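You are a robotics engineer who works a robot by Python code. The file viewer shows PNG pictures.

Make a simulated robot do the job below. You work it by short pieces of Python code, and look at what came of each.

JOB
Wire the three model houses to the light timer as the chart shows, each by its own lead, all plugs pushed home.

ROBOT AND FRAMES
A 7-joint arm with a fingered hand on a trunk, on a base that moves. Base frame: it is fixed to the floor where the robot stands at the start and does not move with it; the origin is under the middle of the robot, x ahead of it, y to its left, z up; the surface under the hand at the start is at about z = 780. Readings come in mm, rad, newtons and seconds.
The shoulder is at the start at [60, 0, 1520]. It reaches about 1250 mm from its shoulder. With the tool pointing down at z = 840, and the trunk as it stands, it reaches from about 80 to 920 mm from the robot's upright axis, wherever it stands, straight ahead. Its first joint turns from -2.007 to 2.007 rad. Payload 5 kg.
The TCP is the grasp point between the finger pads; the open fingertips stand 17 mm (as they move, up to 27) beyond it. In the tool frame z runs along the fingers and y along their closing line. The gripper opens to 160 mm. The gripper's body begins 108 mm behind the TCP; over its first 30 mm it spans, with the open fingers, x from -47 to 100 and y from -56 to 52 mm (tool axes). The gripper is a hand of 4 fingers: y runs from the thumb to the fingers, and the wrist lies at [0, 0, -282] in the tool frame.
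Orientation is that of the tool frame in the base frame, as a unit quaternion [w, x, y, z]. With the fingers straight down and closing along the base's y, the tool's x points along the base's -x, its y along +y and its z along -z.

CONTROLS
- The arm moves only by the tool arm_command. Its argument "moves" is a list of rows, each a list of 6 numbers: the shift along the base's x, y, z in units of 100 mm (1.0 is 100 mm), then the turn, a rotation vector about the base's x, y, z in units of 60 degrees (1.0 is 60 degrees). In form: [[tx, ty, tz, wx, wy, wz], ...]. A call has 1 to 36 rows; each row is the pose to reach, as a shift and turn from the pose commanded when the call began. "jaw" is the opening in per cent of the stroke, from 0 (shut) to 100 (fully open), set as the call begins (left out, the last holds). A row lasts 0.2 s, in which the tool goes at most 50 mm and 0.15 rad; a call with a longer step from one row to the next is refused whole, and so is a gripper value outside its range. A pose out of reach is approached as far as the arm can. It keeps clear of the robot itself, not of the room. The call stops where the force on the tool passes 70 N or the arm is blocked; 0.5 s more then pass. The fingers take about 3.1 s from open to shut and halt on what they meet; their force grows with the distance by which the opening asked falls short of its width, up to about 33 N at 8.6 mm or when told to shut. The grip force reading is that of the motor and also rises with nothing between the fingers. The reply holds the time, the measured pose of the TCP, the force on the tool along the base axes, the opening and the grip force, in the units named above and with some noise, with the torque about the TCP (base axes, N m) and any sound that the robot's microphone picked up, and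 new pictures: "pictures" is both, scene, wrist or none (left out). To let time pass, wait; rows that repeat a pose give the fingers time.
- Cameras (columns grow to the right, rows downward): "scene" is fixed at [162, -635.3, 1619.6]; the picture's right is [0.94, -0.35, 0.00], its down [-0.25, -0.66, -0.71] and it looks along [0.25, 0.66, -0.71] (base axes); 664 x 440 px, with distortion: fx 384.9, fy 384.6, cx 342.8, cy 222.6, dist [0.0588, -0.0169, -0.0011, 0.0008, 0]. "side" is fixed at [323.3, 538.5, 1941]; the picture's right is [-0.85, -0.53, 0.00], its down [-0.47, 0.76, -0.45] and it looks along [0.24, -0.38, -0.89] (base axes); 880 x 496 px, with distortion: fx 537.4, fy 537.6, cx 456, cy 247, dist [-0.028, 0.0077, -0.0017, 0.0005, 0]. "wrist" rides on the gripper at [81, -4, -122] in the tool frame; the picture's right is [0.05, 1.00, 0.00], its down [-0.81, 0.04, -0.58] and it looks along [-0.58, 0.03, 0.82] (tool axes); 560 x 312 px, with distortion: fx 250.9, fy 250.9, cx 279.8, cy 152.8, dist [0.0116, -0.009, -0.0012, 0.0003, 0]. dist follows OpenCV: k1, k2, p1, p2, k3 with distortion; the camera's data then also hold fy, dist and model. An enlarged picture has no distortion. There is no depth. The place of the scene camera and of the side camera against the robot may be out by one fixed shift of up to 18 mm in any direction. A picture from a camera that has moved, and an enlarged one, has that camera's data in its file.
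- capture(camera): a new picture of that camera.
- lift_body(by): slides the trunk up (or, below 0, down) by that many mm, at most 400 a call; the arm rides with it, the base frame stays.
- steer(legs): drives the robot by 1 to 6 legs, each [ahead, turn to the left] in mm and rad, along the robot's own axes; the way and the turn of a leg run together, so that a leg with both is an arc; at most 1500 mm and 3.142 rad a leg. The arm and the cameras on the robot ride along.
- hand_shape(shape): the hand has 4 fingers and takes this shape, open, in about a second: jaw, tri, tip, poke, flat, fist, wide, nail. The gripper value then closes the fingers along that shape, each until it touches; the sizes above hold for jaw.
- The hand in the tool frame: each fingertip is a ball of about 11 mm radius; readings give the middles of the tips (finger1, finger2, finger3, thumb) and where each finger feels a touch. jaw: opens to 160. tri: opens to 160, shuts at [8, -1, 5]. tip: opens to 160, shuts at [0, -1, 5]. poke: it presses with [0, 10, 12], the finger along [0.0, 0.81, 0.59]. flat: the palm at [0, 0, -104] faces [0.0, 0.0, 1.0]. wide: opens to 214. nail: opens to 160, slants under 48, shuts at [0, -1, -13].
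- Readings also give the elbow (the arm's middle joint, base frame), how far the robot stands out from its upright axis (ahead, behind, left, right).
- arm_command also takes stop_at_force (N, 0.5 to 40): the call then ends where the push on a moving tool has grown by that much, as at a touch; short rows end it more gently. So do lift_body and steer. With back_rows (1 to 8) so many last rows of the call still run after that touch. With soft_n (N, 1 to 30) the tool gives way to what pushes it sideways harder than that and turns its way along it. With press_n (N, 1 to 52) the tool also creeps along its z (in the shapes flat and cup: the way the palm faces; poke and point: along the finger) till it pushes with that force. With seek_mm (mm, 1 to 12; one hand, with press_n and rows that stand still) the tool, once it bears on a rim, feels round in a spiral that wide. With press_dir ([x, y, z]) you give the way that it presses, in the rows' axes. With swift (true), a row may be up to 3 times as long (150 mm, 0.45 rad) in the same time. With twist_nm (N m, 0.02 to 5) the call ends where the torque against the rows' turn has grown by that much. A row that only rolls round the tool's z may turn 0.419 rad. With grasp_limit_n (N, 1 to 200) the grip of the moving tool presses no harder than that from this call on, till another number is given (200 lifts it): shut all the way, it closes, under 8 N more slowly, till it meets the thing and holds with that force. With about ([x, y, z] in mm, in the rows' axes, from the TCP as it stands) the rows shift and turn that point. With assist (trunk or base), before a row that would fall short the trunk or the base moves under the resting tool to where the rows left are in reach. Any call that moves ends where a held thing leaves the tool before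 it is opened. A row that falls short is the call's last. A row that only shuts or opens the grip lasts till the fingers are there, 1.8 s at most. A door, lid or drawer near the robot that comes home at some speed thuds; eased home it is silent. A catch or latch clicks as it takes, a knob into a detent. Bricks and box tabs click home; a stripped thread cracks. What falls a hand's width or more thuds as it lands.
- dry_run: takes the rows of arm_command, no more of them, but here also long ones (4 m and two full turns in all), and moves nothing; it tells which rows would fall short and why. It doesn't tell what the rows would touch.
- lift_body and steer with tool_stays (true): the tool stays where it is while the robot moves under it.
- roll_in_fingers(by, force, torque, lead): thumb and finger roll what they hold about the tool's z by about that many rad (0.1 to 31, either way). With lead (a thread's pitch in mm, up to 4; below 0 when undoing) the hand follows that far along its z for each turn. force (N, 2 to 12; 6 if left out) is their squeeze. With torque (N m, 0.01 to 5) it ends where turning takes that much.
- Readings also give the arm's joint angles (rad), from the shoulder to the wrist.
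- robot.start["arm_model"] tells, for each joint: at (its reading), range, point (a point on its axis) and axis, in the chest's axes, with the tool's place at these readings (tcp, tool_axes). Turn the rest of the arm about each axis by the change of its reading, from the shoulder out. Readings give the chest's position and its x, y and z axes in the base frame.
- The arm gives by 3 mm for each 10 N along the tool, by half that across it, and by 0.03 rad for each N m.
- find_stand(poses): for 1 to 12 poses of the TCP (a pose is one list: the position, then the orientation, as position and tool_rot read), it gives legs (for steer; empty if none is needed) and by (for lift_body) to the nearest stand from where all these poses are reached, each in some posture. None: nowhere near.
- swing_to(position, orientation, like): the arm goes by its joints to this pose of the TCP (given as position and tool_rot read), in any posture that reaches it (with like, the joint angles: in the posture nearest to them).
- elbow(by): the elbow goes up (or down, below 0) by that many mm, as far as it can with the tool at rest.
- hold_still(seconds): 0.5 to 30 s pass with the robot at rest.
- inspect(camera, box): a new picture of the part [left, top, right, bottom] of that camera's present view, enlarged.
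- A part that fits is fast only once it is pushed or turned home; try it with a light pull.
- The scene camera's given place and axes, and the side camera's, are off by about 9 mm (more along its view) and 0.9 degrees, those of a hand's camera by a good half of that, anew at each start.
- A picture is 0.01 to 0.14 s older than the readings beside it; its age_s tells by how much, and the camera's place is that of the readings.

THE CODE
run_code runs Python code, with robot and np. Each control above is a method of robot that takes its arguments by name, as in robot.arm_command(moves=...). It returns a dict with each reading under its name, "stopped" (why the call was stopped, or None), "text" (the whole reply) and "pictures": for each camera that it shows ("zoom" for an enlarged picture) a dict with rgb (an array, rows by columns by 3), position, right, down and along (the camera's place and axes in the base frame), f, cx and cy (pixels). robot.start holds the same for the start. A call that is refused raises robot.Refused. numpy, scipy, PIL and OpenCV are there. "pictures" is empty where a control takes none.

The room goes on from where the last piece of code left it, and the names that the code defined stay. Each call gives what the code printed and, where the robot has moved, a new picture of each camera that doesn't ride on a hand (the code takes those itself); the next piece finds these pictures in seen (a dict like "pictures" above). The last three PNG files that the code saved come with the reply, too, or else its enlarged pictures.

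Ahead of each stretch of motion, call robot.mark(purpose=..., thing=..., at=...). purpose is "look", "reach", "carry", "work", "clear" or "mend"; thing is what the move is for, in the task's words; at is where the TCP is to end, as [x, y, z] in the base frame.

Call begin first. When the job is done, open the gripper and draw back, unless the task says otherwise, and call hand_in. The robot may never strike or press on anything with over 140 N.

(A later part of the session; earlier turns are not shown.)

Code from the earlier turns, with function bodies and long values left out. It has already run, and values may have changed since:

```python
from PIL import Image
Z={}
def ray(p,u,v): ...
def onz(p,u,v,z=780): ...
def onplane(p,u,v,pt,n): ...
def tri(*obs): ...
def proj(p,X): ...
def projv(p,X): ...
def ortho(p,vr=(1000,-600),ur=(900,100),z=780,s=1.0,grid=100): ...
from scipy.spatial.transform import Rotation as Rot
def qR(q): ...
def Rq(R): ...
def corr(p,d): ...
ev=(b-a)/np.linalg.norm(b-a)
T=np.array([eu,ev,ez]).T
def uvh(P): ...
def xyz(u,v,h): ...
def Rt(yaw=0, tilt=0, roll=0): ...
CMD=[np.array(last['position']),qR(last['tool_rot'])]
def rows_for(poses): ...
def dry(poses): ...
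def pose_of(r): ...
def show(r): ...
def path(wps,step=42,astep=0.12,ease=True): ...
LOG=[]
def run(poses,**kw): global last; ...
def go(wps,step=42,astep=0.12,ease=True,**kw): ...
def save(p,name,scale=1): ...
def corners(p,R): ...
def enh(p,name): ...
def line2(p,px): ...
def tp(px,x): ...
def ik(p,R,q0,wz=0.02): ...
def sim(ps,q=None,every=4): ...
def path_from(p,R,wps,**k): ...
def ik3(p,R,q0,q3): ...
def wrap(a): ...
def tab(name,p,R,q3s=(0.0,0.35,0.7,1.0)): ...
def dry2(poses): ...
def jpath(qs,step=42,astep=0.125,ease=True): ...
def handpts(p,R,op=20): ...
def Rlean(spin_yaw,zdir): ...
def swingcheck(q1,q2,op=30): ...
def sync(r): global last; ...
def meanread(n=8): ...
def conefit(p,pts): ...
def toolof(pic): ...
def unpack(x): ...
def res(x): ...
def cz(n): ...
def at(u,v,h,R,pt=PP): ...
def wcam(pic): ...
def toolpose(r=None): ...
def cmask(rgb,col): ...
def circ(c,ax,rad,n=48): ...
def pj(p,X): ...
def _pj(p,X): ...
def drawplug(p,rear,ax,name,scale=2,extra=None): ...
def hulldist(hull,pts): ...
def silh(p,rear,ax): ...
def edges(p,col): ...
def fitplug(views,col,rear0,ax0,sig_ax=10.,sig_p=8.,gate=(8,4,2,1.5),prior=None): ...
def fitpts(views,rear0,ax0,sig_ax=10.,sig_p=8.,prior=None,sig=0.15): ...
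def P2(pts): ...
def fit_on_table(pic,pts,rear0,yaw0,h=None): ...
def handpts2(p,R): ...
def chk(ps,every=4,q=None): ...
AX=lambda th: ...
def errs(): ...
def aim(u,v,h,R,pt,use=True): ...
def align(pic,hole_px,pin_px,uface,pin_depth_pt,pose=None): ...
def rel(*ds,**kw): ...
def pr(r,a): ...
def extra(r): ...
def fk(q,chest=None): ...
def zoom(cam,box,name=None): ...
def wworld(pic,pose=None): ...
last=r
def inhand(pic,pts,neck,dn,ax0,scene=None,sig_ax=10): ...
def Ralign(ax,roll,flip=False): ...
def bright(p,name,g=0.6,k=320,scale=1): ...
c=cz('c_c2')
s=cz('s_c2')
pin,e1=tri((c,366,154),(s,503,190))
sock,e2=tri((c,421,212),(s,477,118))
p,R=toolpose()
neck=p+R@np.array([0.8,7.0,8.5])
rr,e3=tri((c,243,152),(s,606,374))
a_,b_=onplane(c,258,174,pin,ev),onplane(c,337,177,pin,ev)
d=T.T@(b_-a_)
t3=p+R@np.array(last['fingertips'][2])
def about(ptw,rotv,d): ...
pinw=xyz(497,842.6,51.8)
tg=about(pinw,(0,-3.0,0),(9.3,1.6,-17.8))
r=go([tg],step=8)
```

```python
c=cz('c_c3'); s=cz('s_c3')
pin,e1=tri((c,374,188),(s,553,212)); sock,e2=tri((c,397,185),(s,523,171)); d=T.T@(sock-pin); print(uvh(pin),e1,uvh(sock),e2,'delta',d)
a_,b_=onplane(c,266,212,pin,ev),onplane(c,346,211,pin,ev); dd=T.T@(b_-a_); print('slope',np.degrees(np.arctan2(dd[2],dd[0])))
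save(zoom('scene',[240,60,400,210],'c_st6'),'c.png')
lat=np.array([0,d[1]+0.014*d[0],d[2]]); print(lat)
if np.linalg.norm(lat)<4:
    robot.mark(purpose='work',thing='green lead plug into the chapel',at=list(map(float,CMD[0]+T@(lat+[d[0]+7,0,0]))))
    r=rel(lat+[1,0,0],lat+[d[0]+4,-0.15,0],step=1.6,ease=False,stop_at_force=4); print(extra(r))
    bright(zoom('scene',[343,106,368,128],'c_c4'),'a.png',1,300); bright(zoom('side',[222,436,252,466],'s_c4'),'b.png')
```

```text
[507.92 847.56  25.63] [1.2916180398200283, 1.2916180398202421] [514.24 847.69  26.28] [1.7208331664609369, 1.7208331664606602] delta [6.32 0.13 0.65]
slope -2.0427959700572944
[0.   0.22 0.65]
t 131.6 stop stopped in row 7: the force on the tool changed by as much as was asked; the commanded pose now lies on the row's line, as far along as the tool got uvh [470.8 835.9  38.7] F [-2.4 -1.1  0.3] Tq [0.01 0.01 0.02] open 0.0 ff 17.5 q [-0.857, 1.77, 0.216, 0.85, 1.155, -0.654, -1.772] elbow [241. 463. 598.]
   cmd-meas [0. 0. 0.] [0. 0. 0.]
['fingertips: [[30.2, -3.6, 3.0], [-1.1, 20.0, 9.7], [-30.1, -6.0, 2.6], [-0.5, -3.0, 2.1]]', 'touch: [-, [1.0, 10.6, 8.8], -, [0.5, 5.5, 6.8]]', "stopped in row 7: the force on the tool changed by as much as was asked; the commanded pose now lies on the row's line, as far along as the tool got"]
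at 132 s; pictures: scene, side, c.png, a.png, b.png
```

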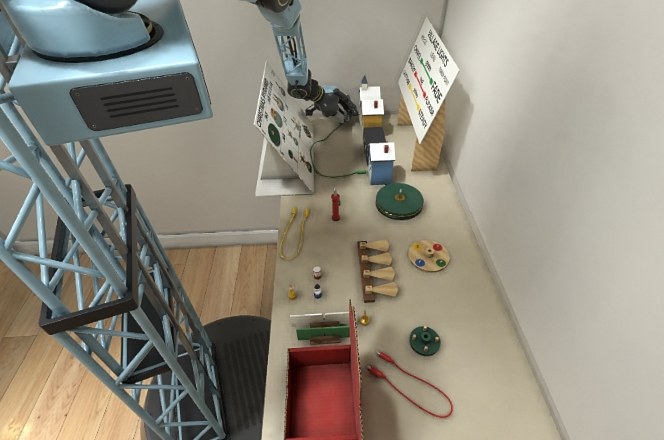

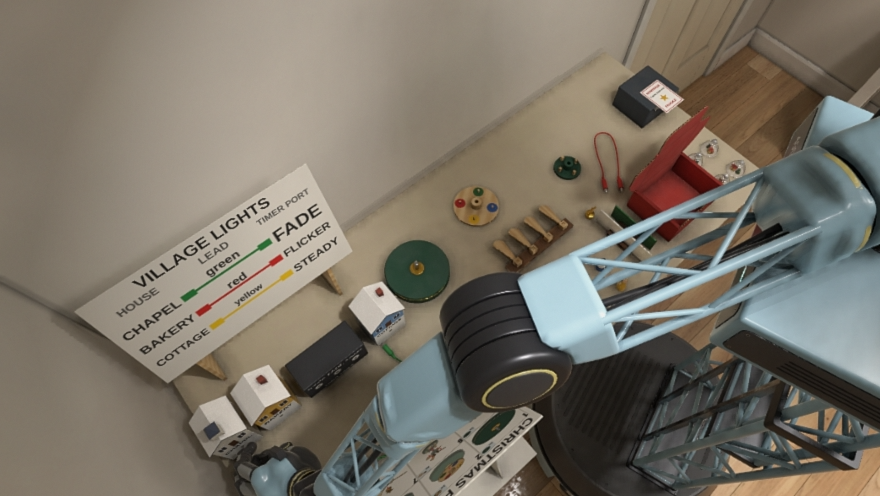

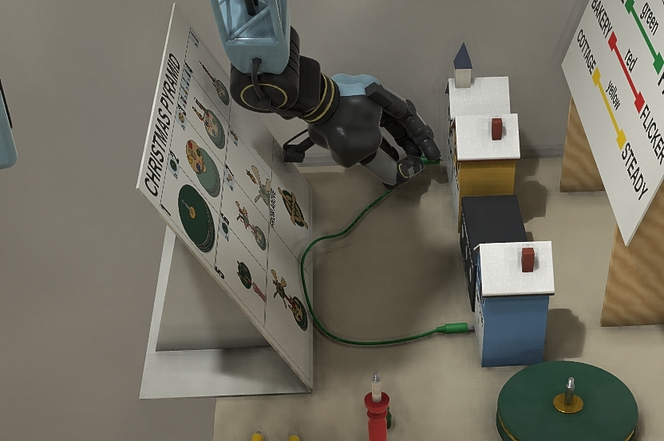

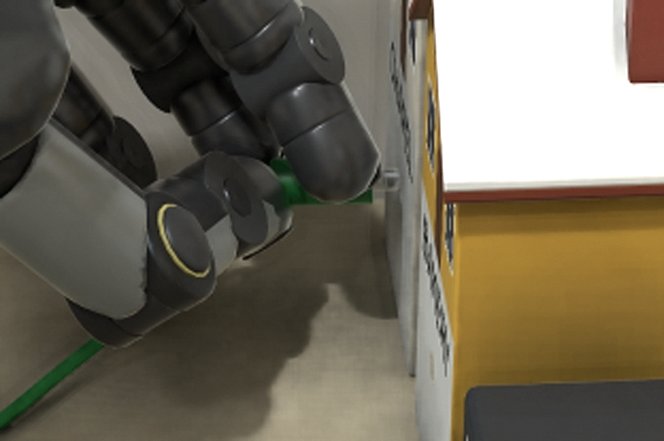

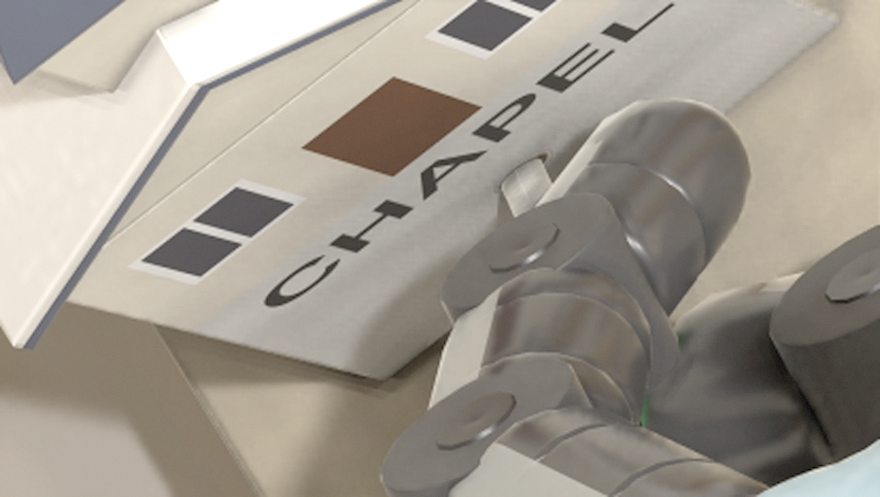

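```python
r=rel([9.5,-0.1,0],step=1.5,ease=False,stop_at_force=24); print(extra(r))
bright(zoom('scene',[343,106,368,128],'c_c4'),'a.png',1,300); bright(zoom('side',[222,436,252,466],'s_c4'),'b.png')
```

```text
t 133.3 stop None uvh [472.  836.4  38.8] F [-15.2   0.4  -0.2] Tq [-0.02  0.02  0.12] open 0.0 ff 17.9 q [-0.85, 1.768, 0.216, 0.85, 1.154, -0.642, -1.777] elbow [246. 463. 599.]
   cmd-meas [ 8.3 -0.6 -0.1] [-0.1  -0.3  -0.49]
['fingertips: [[30.2, -3.6, 3.0], [0.4, 20.9, 8.5], [-30.1, -6.0, 2.6], [-0.2, -1.2, 0.9]]', 'touch: [-, [1.4, 13.2, 8.9], -, [-1.4, 4.8, 7.4]]']
at 133 s; pictures: scene, side, a.png, b.png
```

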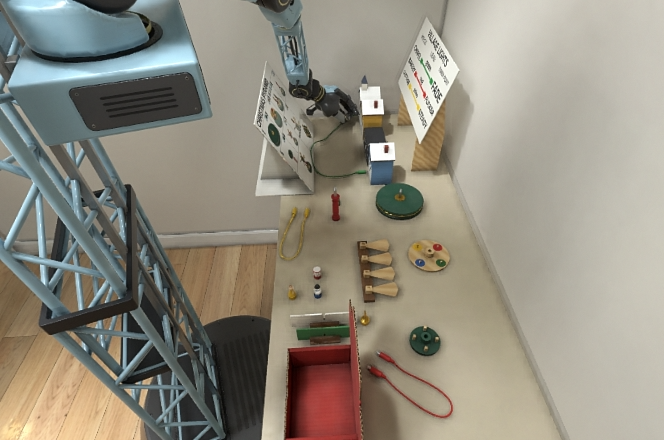

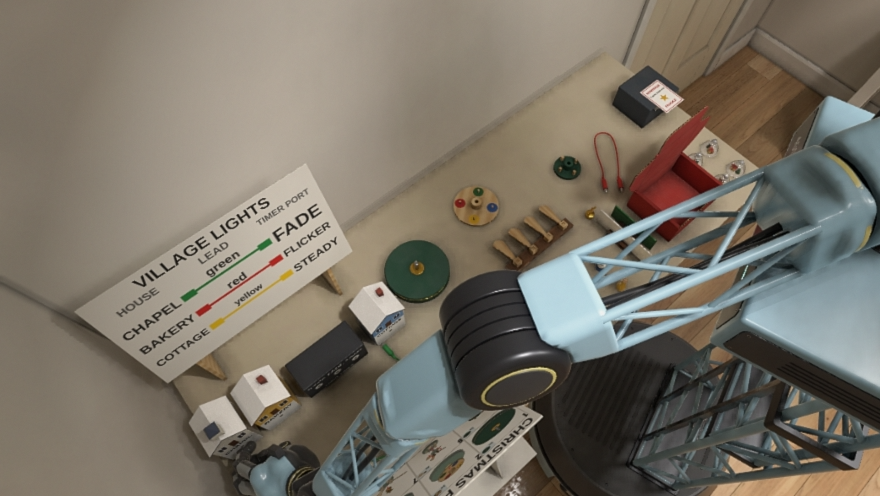

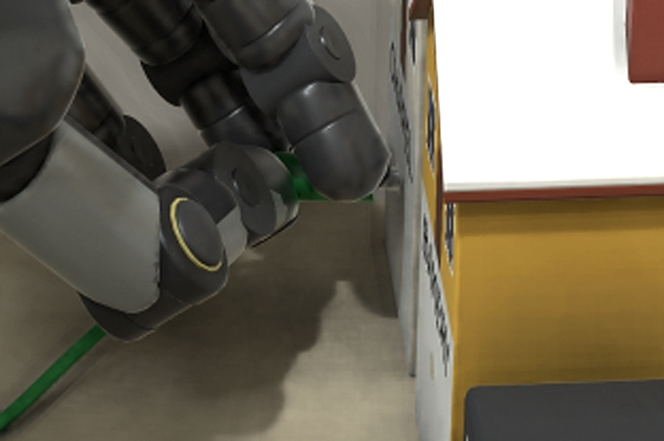

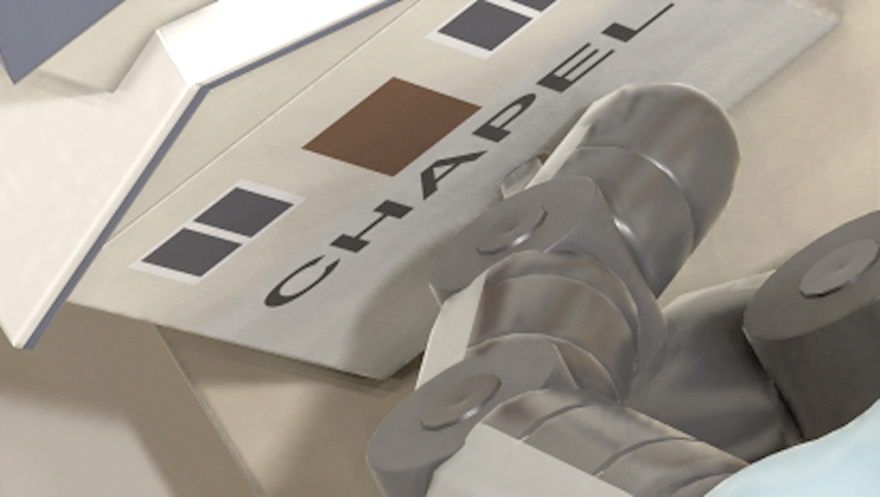

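```python
r=rel([0.5,-2.0,-1.4],[8,-2.1,-1.4],step=1.3,ease=False,stop_at_force=16); print(extra(r))
bright(zoom('scene',[343,106,368,128],'c_c4'),'a.png',1,300); bright(zoom('side',[222,436,252,466],'s_c4'),'b.png')
```

```text
t 135.3 stop None uvh [474.9 834.7  37.1] F [-24.1   1.   -0.1] Tq [0.04 0.05 0.22] open 0.0 ff 18.3 q [-0.845, 1.768, 0.213, 0.852, 1.145, -0.634, -1.772] elbow [246. 460. 598.]
   cmd-meas [13.4 -0.9  0.2] [ 0.   -0.31 -0.71]
['fingertips: [[30.1, -5.0, 3.0], [-0.3, 22.4, 8.9], [-30.1, -6.0, 2.6], [0.1, 0.7, 0.0]]', 'touch: [[36.4, -8.2, 14.1], [-1.1, 14.2, 9.5], -, [-3.4, 5.8, 7.2]]']
at 135 s; pictures: scene, side, a.png, b.png
```

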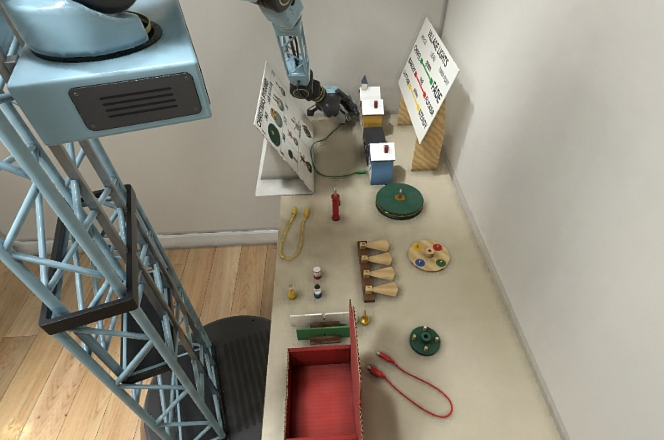

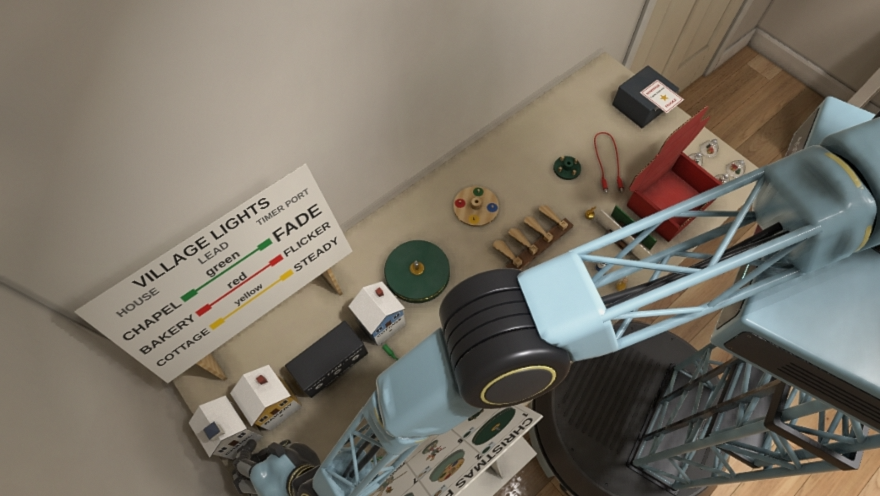

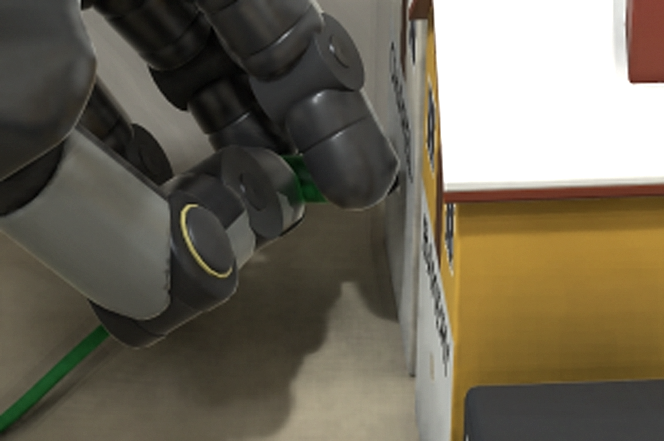

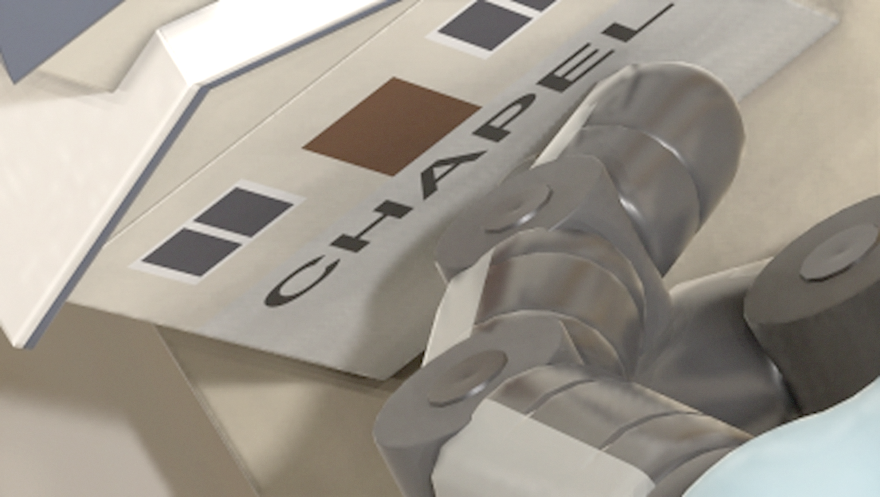

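```python
r=rel([-13,0,0],step=5,ease=False)
r=run([tuple(CMD)],jaw=16,grasp_limit_n=200); print(extra(r))
bright(zoom('scene',[343,106,368,128],'c_c5'),'a.png',1,300); bright(zoom('side',[222,436,252,466],'s_c5'),'b.png'); bright(zoom('wrist',[245,115,335,195],'wc3'),'c.png',g=1,k=255,scale=2)
```

```text
t 136.2 stop None uvh [472.4 833.2  37.1] F [-3.5 -0.7  0.6] Tq [ 0.02 -0.03  0.05] open 0.0 ff 17.4 q [-0.853, 1.768, 0.213, 0.857, 1.147, -0.651, -1.765] elbow [244. 462. 600.]
   cmd-meas [2.9 0.6 0.2] [ 0.06  0.12 -0.08]
t 137.3 stop None uvh [473.3 833.8  37.8] F [-0.4  0.2 -0.6] Tq [-0.02 -0.05 -0.03] open 25.2 ff 0.1 q [-0.852, 1.772, 0.215, 0.85, 1.152, -0.651, -1.768] elbow [246. 461. 597.]
   cmd-meas [ 2.  -0.  -0.5] [0.02 0.1  0.02]
['mean force: [-1.29, 0.21, 0.59]', 'fingertips: [[30.8, 23.0, 6.3], [-0.2, 23.4, 5.8], [-30.3, 22.9, 6.4], [0.5, -26.5, 4.7]]']
at 137 s; pictures: scene, side, a.png, b.png, c.png
```

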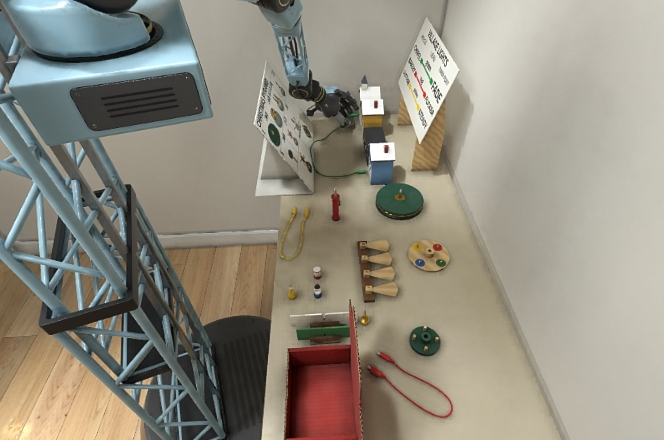

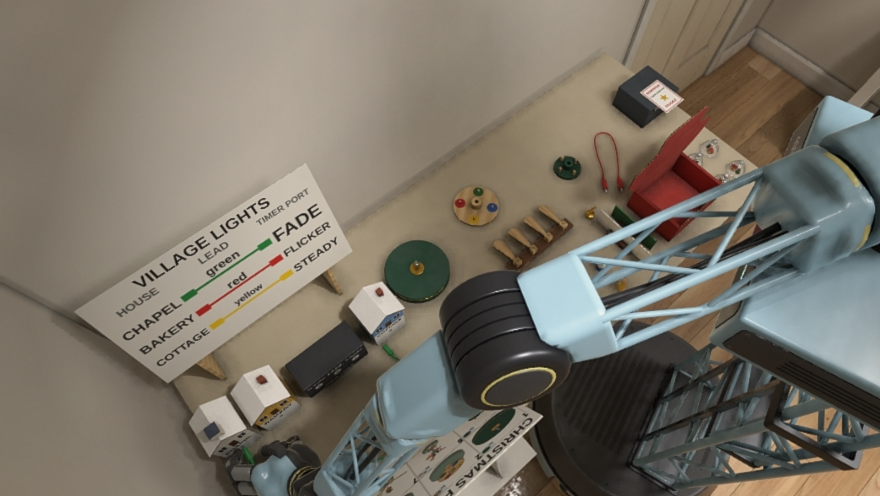

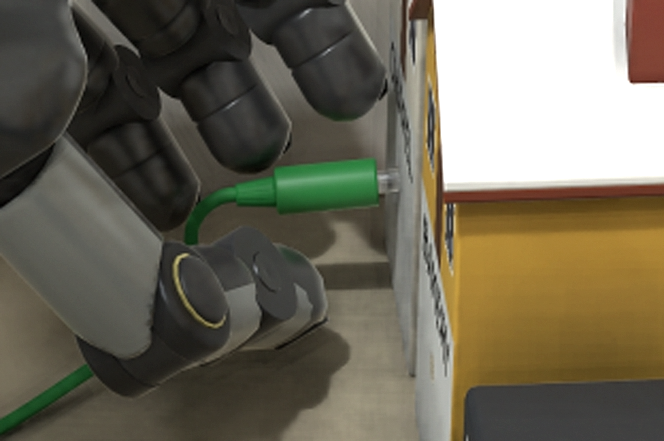

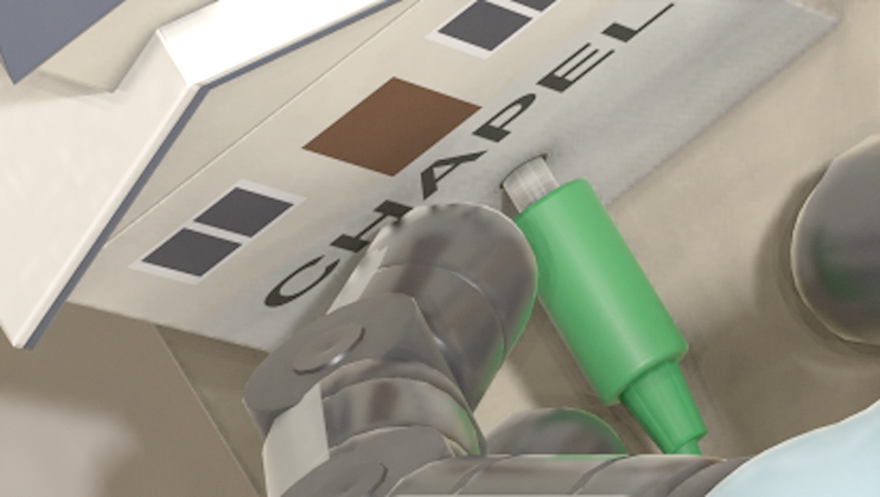

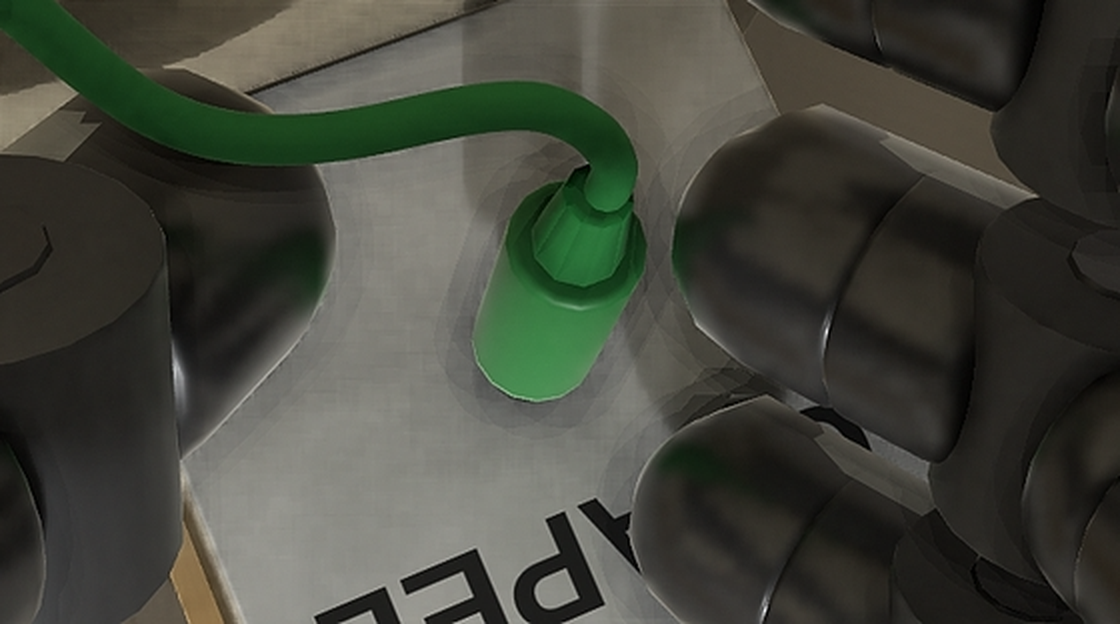

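```python
import inspect as _i
a=robot.capture(camera='scene')['pictures']['scene']; save(a,'a.png',2)
b=robot.capture(camera='side')['pictures']['side']; save(b,'b.png',1.5)
c=robot.capture(camera='wrist')['pictures']['wrist']; save(c,'c.png',2)
print(last['text'])
```

```text
time: 137.3
position: [699.6, 655.5, 816.2]
tool_rot: [0.373, 0.178, 0.897, 0.156]
wrist_force: [-0.3, 0.3, -0.6]
mean force: [-1.29, 0.21, 0.59]
torque: [-0.03, -0.04, -0.03]
opening: 25.2
finger_force: 0.1
shape: jaw
fingertips: [[30.8, 23.0, 6.3], [-0.2, 23.4, 5.8], [-30.3, 22.9, 6.4], [0.5, -26.5, 4.7]]
joint angles: [-0.852, 1.772, 0.215, 0.85, 1.152, -0.651, -1.768]
elbow: [371.4, 366.8, 1375.8]
joints allow a turn about the tool's z of: [1.571, -0.175]
trunk travel left (down, up): [-872.0, 118.0]
robot x, y, heading: [3.4, -1.6, -0.001]
stands out: [747.0, 310.0, 733.0, 350.0]
chest position: [0.7, 0.8, 1516.9]
chest axes: [[1.0, 0.0, -0.0001], [0.0, 1.0, -0.0004], [0.0001, 0.0004, 1.0]]
at 137 s; pictures: a.png, b.png, c.png
```

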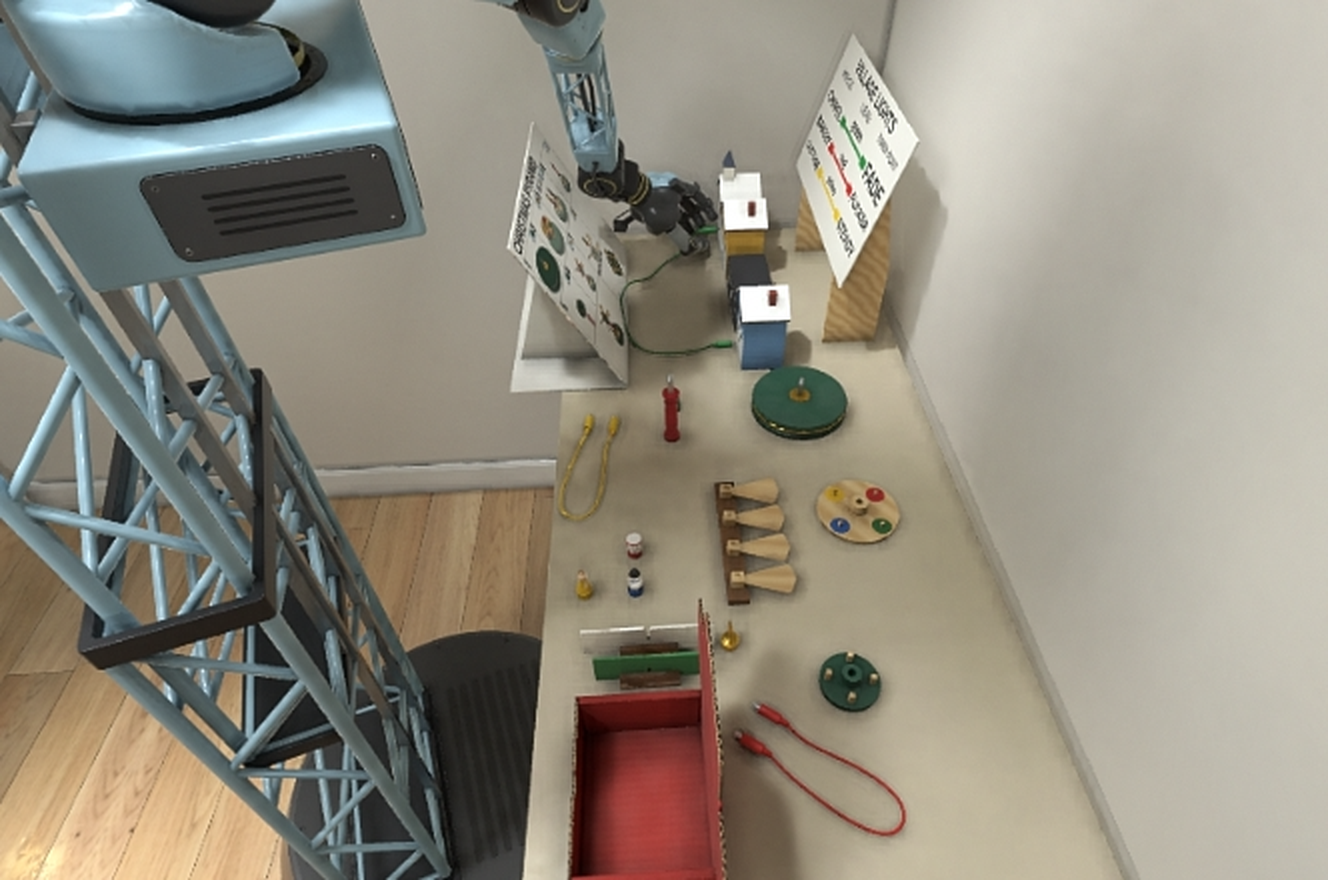

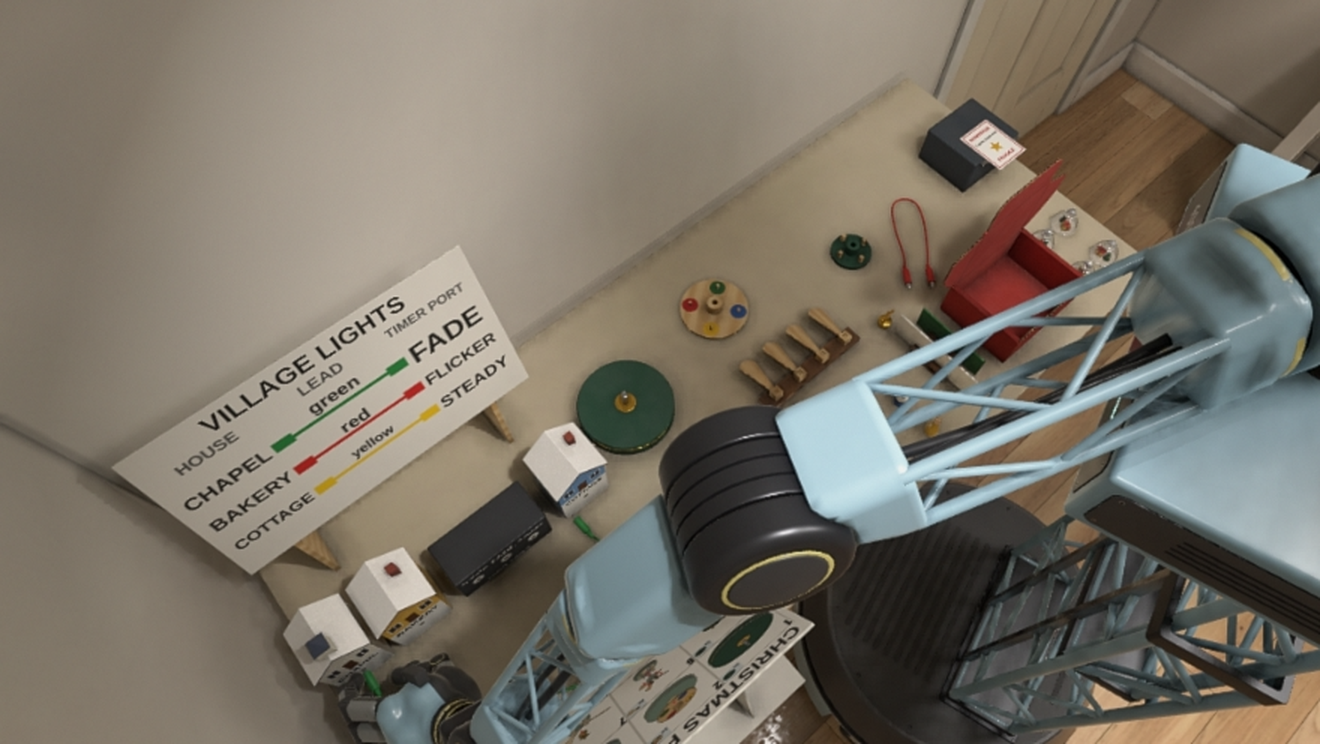

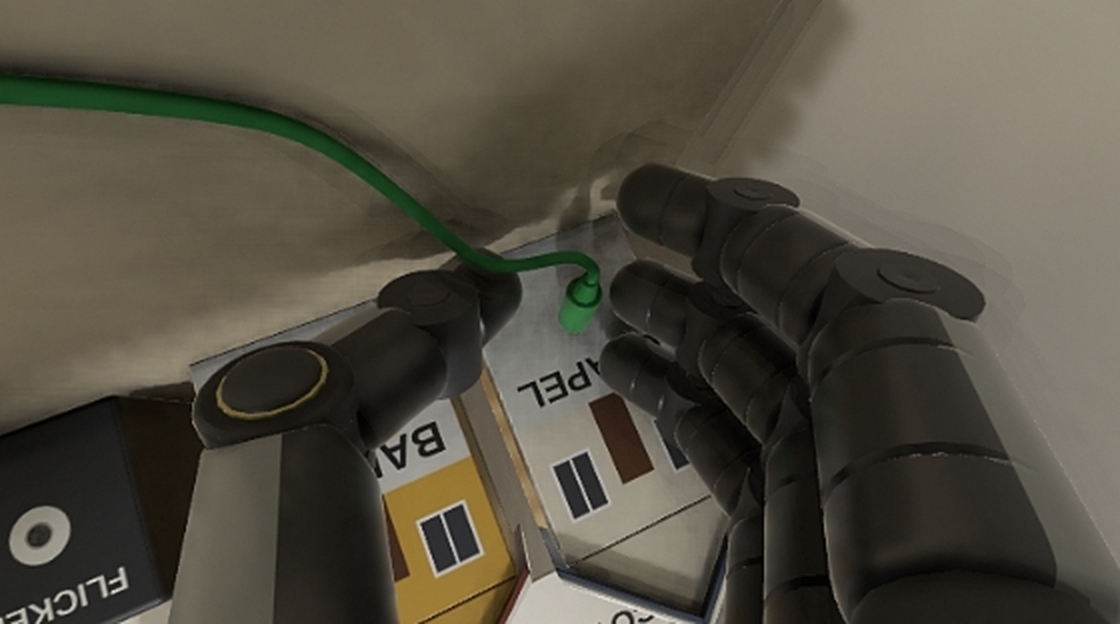

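```python
p=zoom('scene',[340,103,370,127],'cA'); bright(p,'a.png',0.7,300)
p=zoom('side',[222,432,262,472],'sA'); bright(p,'b.png',0.7,300)
p=zoom('wrist',[255,115,325,185],'wA'); bright(p,'c.png',0.7,320)
for n in ('cA','sA','wA'): print(Z[n]['rgb'].shape, Z[n]['f'])
```

```text
(441, 664, 3) 6148.4
(497, 880, 3) 6490.4
(312, 560, 3) 1117.9
at 137 s; pictures: a.png, b.png, c.png
```

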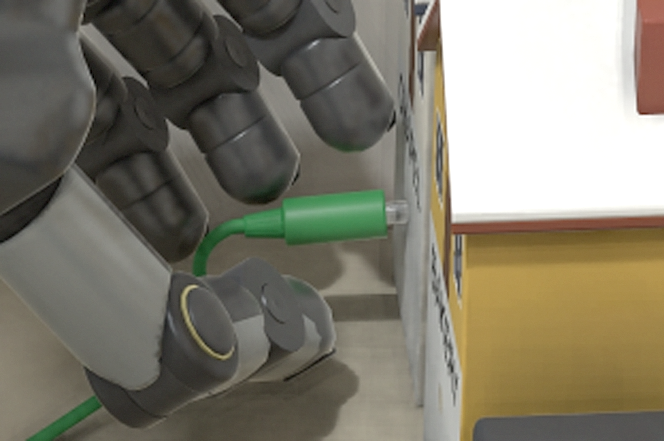

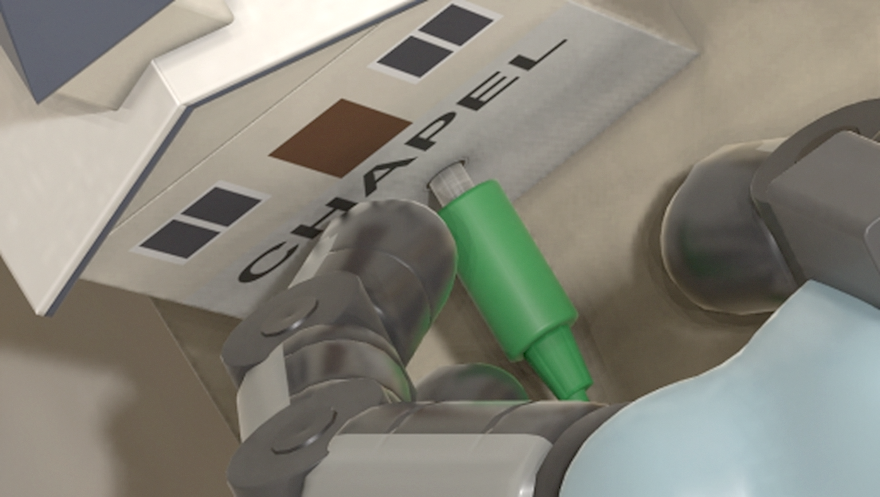

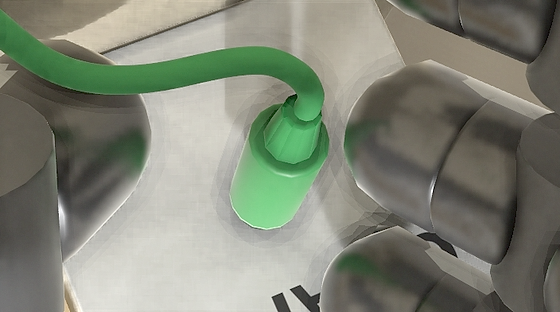

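```python
c=cz('cA'); s=cz('sA')
# barrel front centre, rear centre, neck end
obs={'hole':((404,212),(448,177)),'front':((385,214),(470,199)),'rear':((285,221),(545,338)),'neckend':((245,227),(574,394))}
X={}
for k,(a,b) in obs.items():
    P,res=tri((c,*a),(s,*b)); X[k]=uvh(P); print(k,uvh(P).round(1),np.round(res,2))
d=X['front']-X['neckend']; print('yaw',np.degrees(np.arctan2(d[1],d[0])),'pitch',np.degrees(np.arctan2(d[2],d[0])))
p,R=toolpose()
for t in last['fingertips']:
    W=p+R@np.array(t); print(uvh(W).round(1),pj(c,W).round(0),pj(s,W).round(0))
for k in X: print(k,(R.T@(xyz(*X[k])-p)).round(1))
print(Rot.from_matrix(T.T@R@np.array([[-1,0,0],[0,1,0],[0,0,-1.]])).as_euler('ZXY',degrees=True))
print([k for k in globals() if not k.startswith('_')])
```

```text
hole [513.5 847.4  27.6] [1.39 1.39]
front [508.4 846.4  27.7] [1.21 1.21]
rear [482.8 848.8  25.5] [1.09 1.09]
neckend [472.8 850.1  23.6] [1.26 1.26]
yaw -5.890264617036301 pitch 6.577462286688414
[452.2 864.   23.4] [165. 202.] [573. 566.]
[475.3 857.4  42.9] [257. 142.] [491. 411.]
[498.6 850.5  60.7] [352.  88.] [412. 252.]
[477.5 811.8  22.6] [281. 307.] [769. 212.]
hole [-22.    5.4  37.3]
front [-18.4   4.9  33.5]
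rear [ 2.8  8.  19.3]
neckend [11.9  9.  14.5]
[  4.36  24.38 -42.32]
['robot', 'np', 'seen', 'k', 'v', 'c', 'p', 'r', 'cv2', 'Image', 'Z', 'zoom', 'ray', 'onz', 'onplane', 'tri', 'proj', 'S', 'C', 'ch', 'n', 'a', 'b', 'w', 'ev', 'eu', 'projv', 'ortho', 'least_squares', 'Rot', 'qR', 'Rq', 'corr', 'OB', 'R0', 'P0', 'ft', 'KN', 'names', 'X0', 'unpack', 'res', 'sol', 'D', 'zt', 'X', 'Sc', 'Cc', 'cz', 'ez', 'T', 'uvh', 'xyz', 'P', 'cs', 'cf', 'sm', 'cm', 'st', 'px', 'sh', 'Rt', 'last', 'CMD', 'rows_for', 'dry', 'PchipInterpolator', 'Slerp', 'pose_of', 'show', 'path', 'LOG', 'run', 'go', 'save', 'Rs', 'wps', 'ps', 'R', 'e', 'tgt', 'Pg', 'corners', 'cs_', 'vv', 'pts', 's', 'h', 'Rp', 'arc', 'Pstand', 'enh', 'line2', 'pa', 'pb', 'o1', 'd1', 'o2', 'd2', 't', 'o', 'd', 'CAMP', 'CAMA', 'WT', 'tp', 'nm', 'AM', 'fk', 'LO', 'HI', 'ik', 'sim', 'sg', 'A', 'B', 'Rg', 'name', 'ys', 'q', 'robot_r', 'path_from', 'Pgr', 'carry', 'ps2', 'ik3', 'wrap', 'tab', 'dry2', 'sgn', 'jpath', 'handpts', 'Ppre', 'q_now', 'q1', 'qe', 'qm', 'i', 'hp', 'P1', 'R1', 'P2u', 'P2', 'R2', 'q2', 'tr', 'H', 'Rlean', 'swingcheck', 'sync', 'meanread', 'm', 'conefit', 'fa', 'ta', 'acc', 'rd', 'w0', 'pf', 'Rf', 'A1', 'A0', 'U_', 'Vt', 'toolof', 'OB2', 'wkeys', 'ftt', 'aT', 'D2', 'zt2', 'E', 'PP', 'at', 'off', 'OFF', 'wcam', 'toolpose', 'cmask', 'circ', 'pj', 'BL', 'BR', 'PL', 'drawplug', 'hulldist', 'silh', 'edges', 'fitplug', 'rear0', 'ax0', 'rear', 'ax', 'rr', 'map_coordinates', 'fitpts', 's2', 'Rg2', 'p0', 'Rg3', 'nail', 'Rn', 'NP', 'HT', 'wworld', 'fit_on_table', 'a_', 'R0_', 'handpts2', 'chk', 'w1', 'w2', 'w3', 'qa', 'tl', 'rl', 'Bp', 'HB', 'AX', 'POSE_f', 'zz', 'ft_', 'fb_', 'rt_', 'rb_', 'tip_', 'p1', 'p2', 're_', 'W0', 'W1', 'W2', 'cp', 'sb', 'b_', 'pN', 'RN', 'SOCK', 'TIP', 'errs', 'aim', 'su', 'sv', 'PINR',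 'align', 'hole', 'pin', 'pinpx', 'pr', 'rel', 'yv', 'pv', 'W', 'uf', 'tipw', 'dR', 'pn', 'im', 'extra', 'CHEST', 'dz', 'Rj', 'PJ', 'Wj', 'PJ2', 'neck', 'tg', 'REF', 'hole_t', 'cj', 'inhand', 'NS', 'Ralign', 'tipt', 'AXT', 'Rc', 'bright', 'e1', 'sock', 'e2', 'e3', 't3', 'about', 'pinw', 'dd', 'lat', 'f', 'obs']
at 137 s; pictures: none, as the robot has not moved
```

```python
cA=cz('cA'); sA=cz('sA'); wA=wworld(Z['wA'])
p,R=toolpose()
f3,res=tri((cA,353,110),(sA,398,258)); off3=(p+R@np.array(last['fingertips'][2]))-f3; print('off',(T.T@off3).round(1),res)
Y={}
for k,px in {'front':(265,198),'rear':(290,146),'neckend':(302,110)}.items():
    u0=X[k][0]+(T.T@off3)[0]
    o,d=ray(wA,*px); t=(u0-uvh(o)[0])/(T.T@d)[0]; W=o+t*d; Y[k]=W
    print(k,uvh(W).round(1),'fixed+off',(X[k]+T.T@off3).round(1),'tool',(R.T@(W-p)).round(1))
d=T.T@(Y['front']-Y['neckend']); print('yaw',np.degrees(np.arctan2(d[1],d[0])),'pitch',np.degrees(np.arctan2(d[2],d[0])))
for t in last['fingertips']: print(pj(wA,p+R@np.array(t)).round(0))
print(len(LOG), type(LOG[-1]))
for e in LOG[-8:]:
    rr_=e if isinstance(e,dict) else e[-1]
    try: show(rr_); print(extra(rr_))
    except Exception as ex: print(ex)
```

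```text
off [-1.8 -3.7  7.7] [1.144310675257057, 1.1443106752570027]
front [506.6 840.9  37. ] fixed+off [506.6 842.7  35.4] tool [-23.9   3.8  24.2]
rear [481.  841.7  35.3] fixed+off [481.  845.1  33.3] tool [-3.3  5.7  9. ]
neckend [471.  842.7  33.3] fixed+off [471.  846.4  31.3] tool [5.7 6.4 4.2]
yaw -2.9094077989955727 pitch 5.90652418440856
[452. -67.]
[420. 145.]
[389. 304.]
[ 57. 132.]
Traceback (most recent call last):
  File "code95", line 12, in <module>
    print(len(LOG), type(LOG[-1]))
                         ~~~^^^^
IndexError: list index out of range
at 137 s; pictures: none, as the robot has not moved
```

```python
p,R=toolpose()
PK=np.array([0,5.5,5.5])
nk=Y['neckend']+0.12*(Y['rear']-Y['neckend'])
d=T.T@(nk-(p+R@PK)); print(d.round(1), 'cmd-meas',(T.T@(CMD[0]-p)).round(1))
robot.mark(purpose='reach',thing='green plug in the chapel',at=list(p+T@d))
r=rel(d,step=10)
r=run([tuple(CMD)]*2,jaw=0,grasp_limit_n=7); print(extra(r))
p=zoom('scene',[340,103,370,127],'cB'); bright(p,'a.png',0.7,300)
p=zoom('side',[222,432,262,472],'sB'); bright(p,'b.png',0.7,300)
p=zoom('wrist',[255,115,325,185],'wB'); bright(p,'c.png',0.7,320)
```

```text
[-4.   1.5 -2. ] cmd-meas [ 2.3 -0.4  0.3]
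t 138.3 stop None uvh [471.1 835.2  35.3] F [ 0.1 -0.4  0.1] Tq [-0.02 -0.03 -0.05] open 24.7 ff 0.0 q [-0.812, 1.791, 0.318, 0.838, 1.08, -0.7, -1.813] elbow [255. 453. 591.]
   cmd-meas [ 0.1  0.1 -0. ] [0.02 0.1  0.02]
t 139.6 stop None uvh [468.8 836.6  36.3] F [-0.6  1.1  2.1] Tq [ 0.03 -0.06  0.05] open 0.0 ff 0.1 q [-0.812, 1.791, 0.318, 0.84, 1.077, -0.7, -1.81] elbow [255. 453. 591.]
   cmd-meas [ 2.5 -1.3 -1. ] [0.02 0.1  0.02]
['mean force: [-0.06, 0.31, 0.2]', 'fingertips: [[30.8, 7.4, 6.4], [0.1, 15.8, 5.8], [-29.6, 8.5, 7.9], [-0.4, -11.3, 5.0]]', 'touch: [-, [-0.8, 6.3, 6.4], [-24.2, 7.4, 20.4], [-0.9, -0.6, 5.7]]']
at 140 s; pictures: scene, side, a.png, b.png, c.png
```

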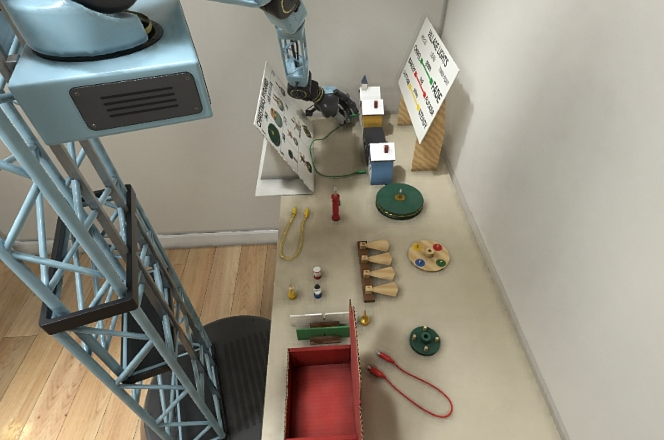

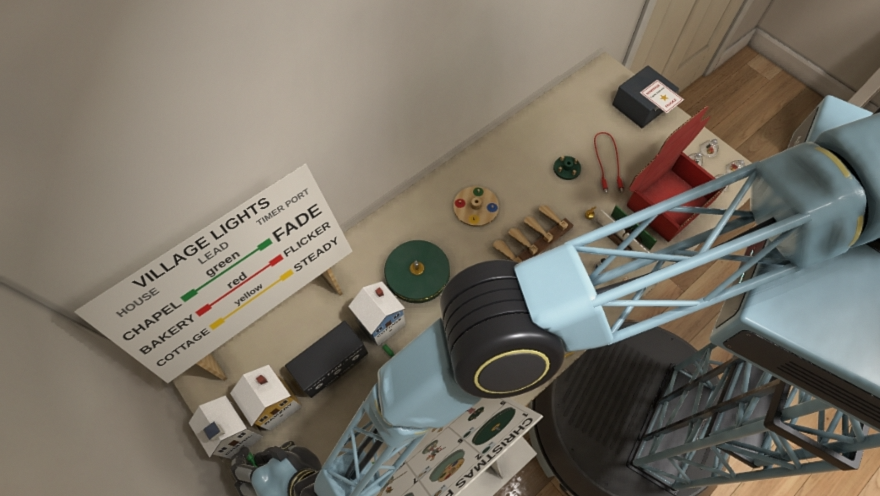

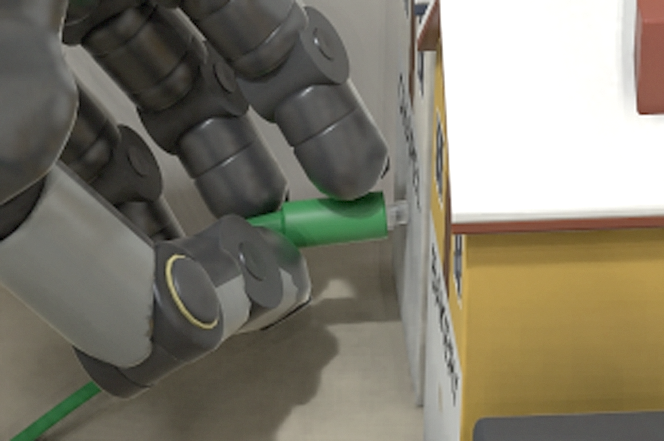

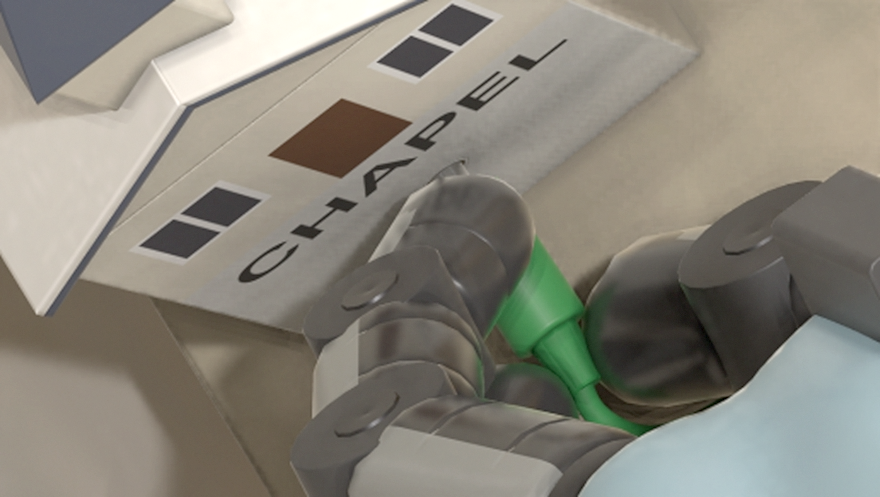

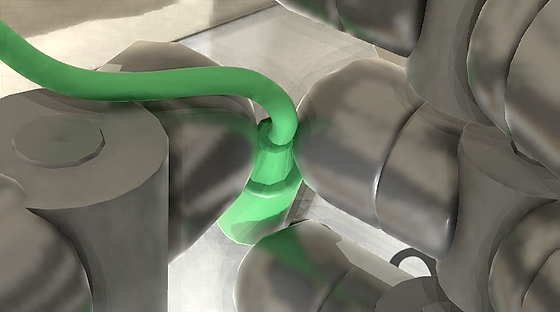

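```python
robot.mark(purpose='work',thing='green plug in the chapel',at=list(CMD[0]+T@np.array([1,0,4.])))
r=rel((0.8,0,4.0),step=3); print(extra(r))
p=zoom('scene',[340,103,370,127],'cC'); bright(p,'a.png',0.7,300)
p=zoom('side',[222,432,262,472],'sC'); bright(p,'b.png',0.7,300)
p=zoom('wrist',[255,115,325,185],'wC'); bright(p,'c.png',0.7,320)
```

```text
t 140.5 stop None uvh [469.1 835.9  38.9] F [-1.1  1.   1.2] Tq [ 0.02 -0.07  0.06] open 0.0 ff 6.5 q [-0.799, 1.782, 0.337, 0.857, 1.054, -0.712, -1.812] elbow [263. 451. 595.]
   cmd-meas [ 3.  -0.7  0.4] [-0.04  0.14 -0.13]
['fingertips: [[30.3, 3.0, 3.7], [0.0, 17.0, 7.4], [-30.4, 7.4, 7.2], [-0.1, -8.6, 3.5]]', 'touch: [-, [0.5, 8.3, 5.7], [-24.1, 5.0, 19.1], [-2.4, 2.8, 7.8]]']
at 141 s; pictures: scene, side, a.png, b.png, c.png
```

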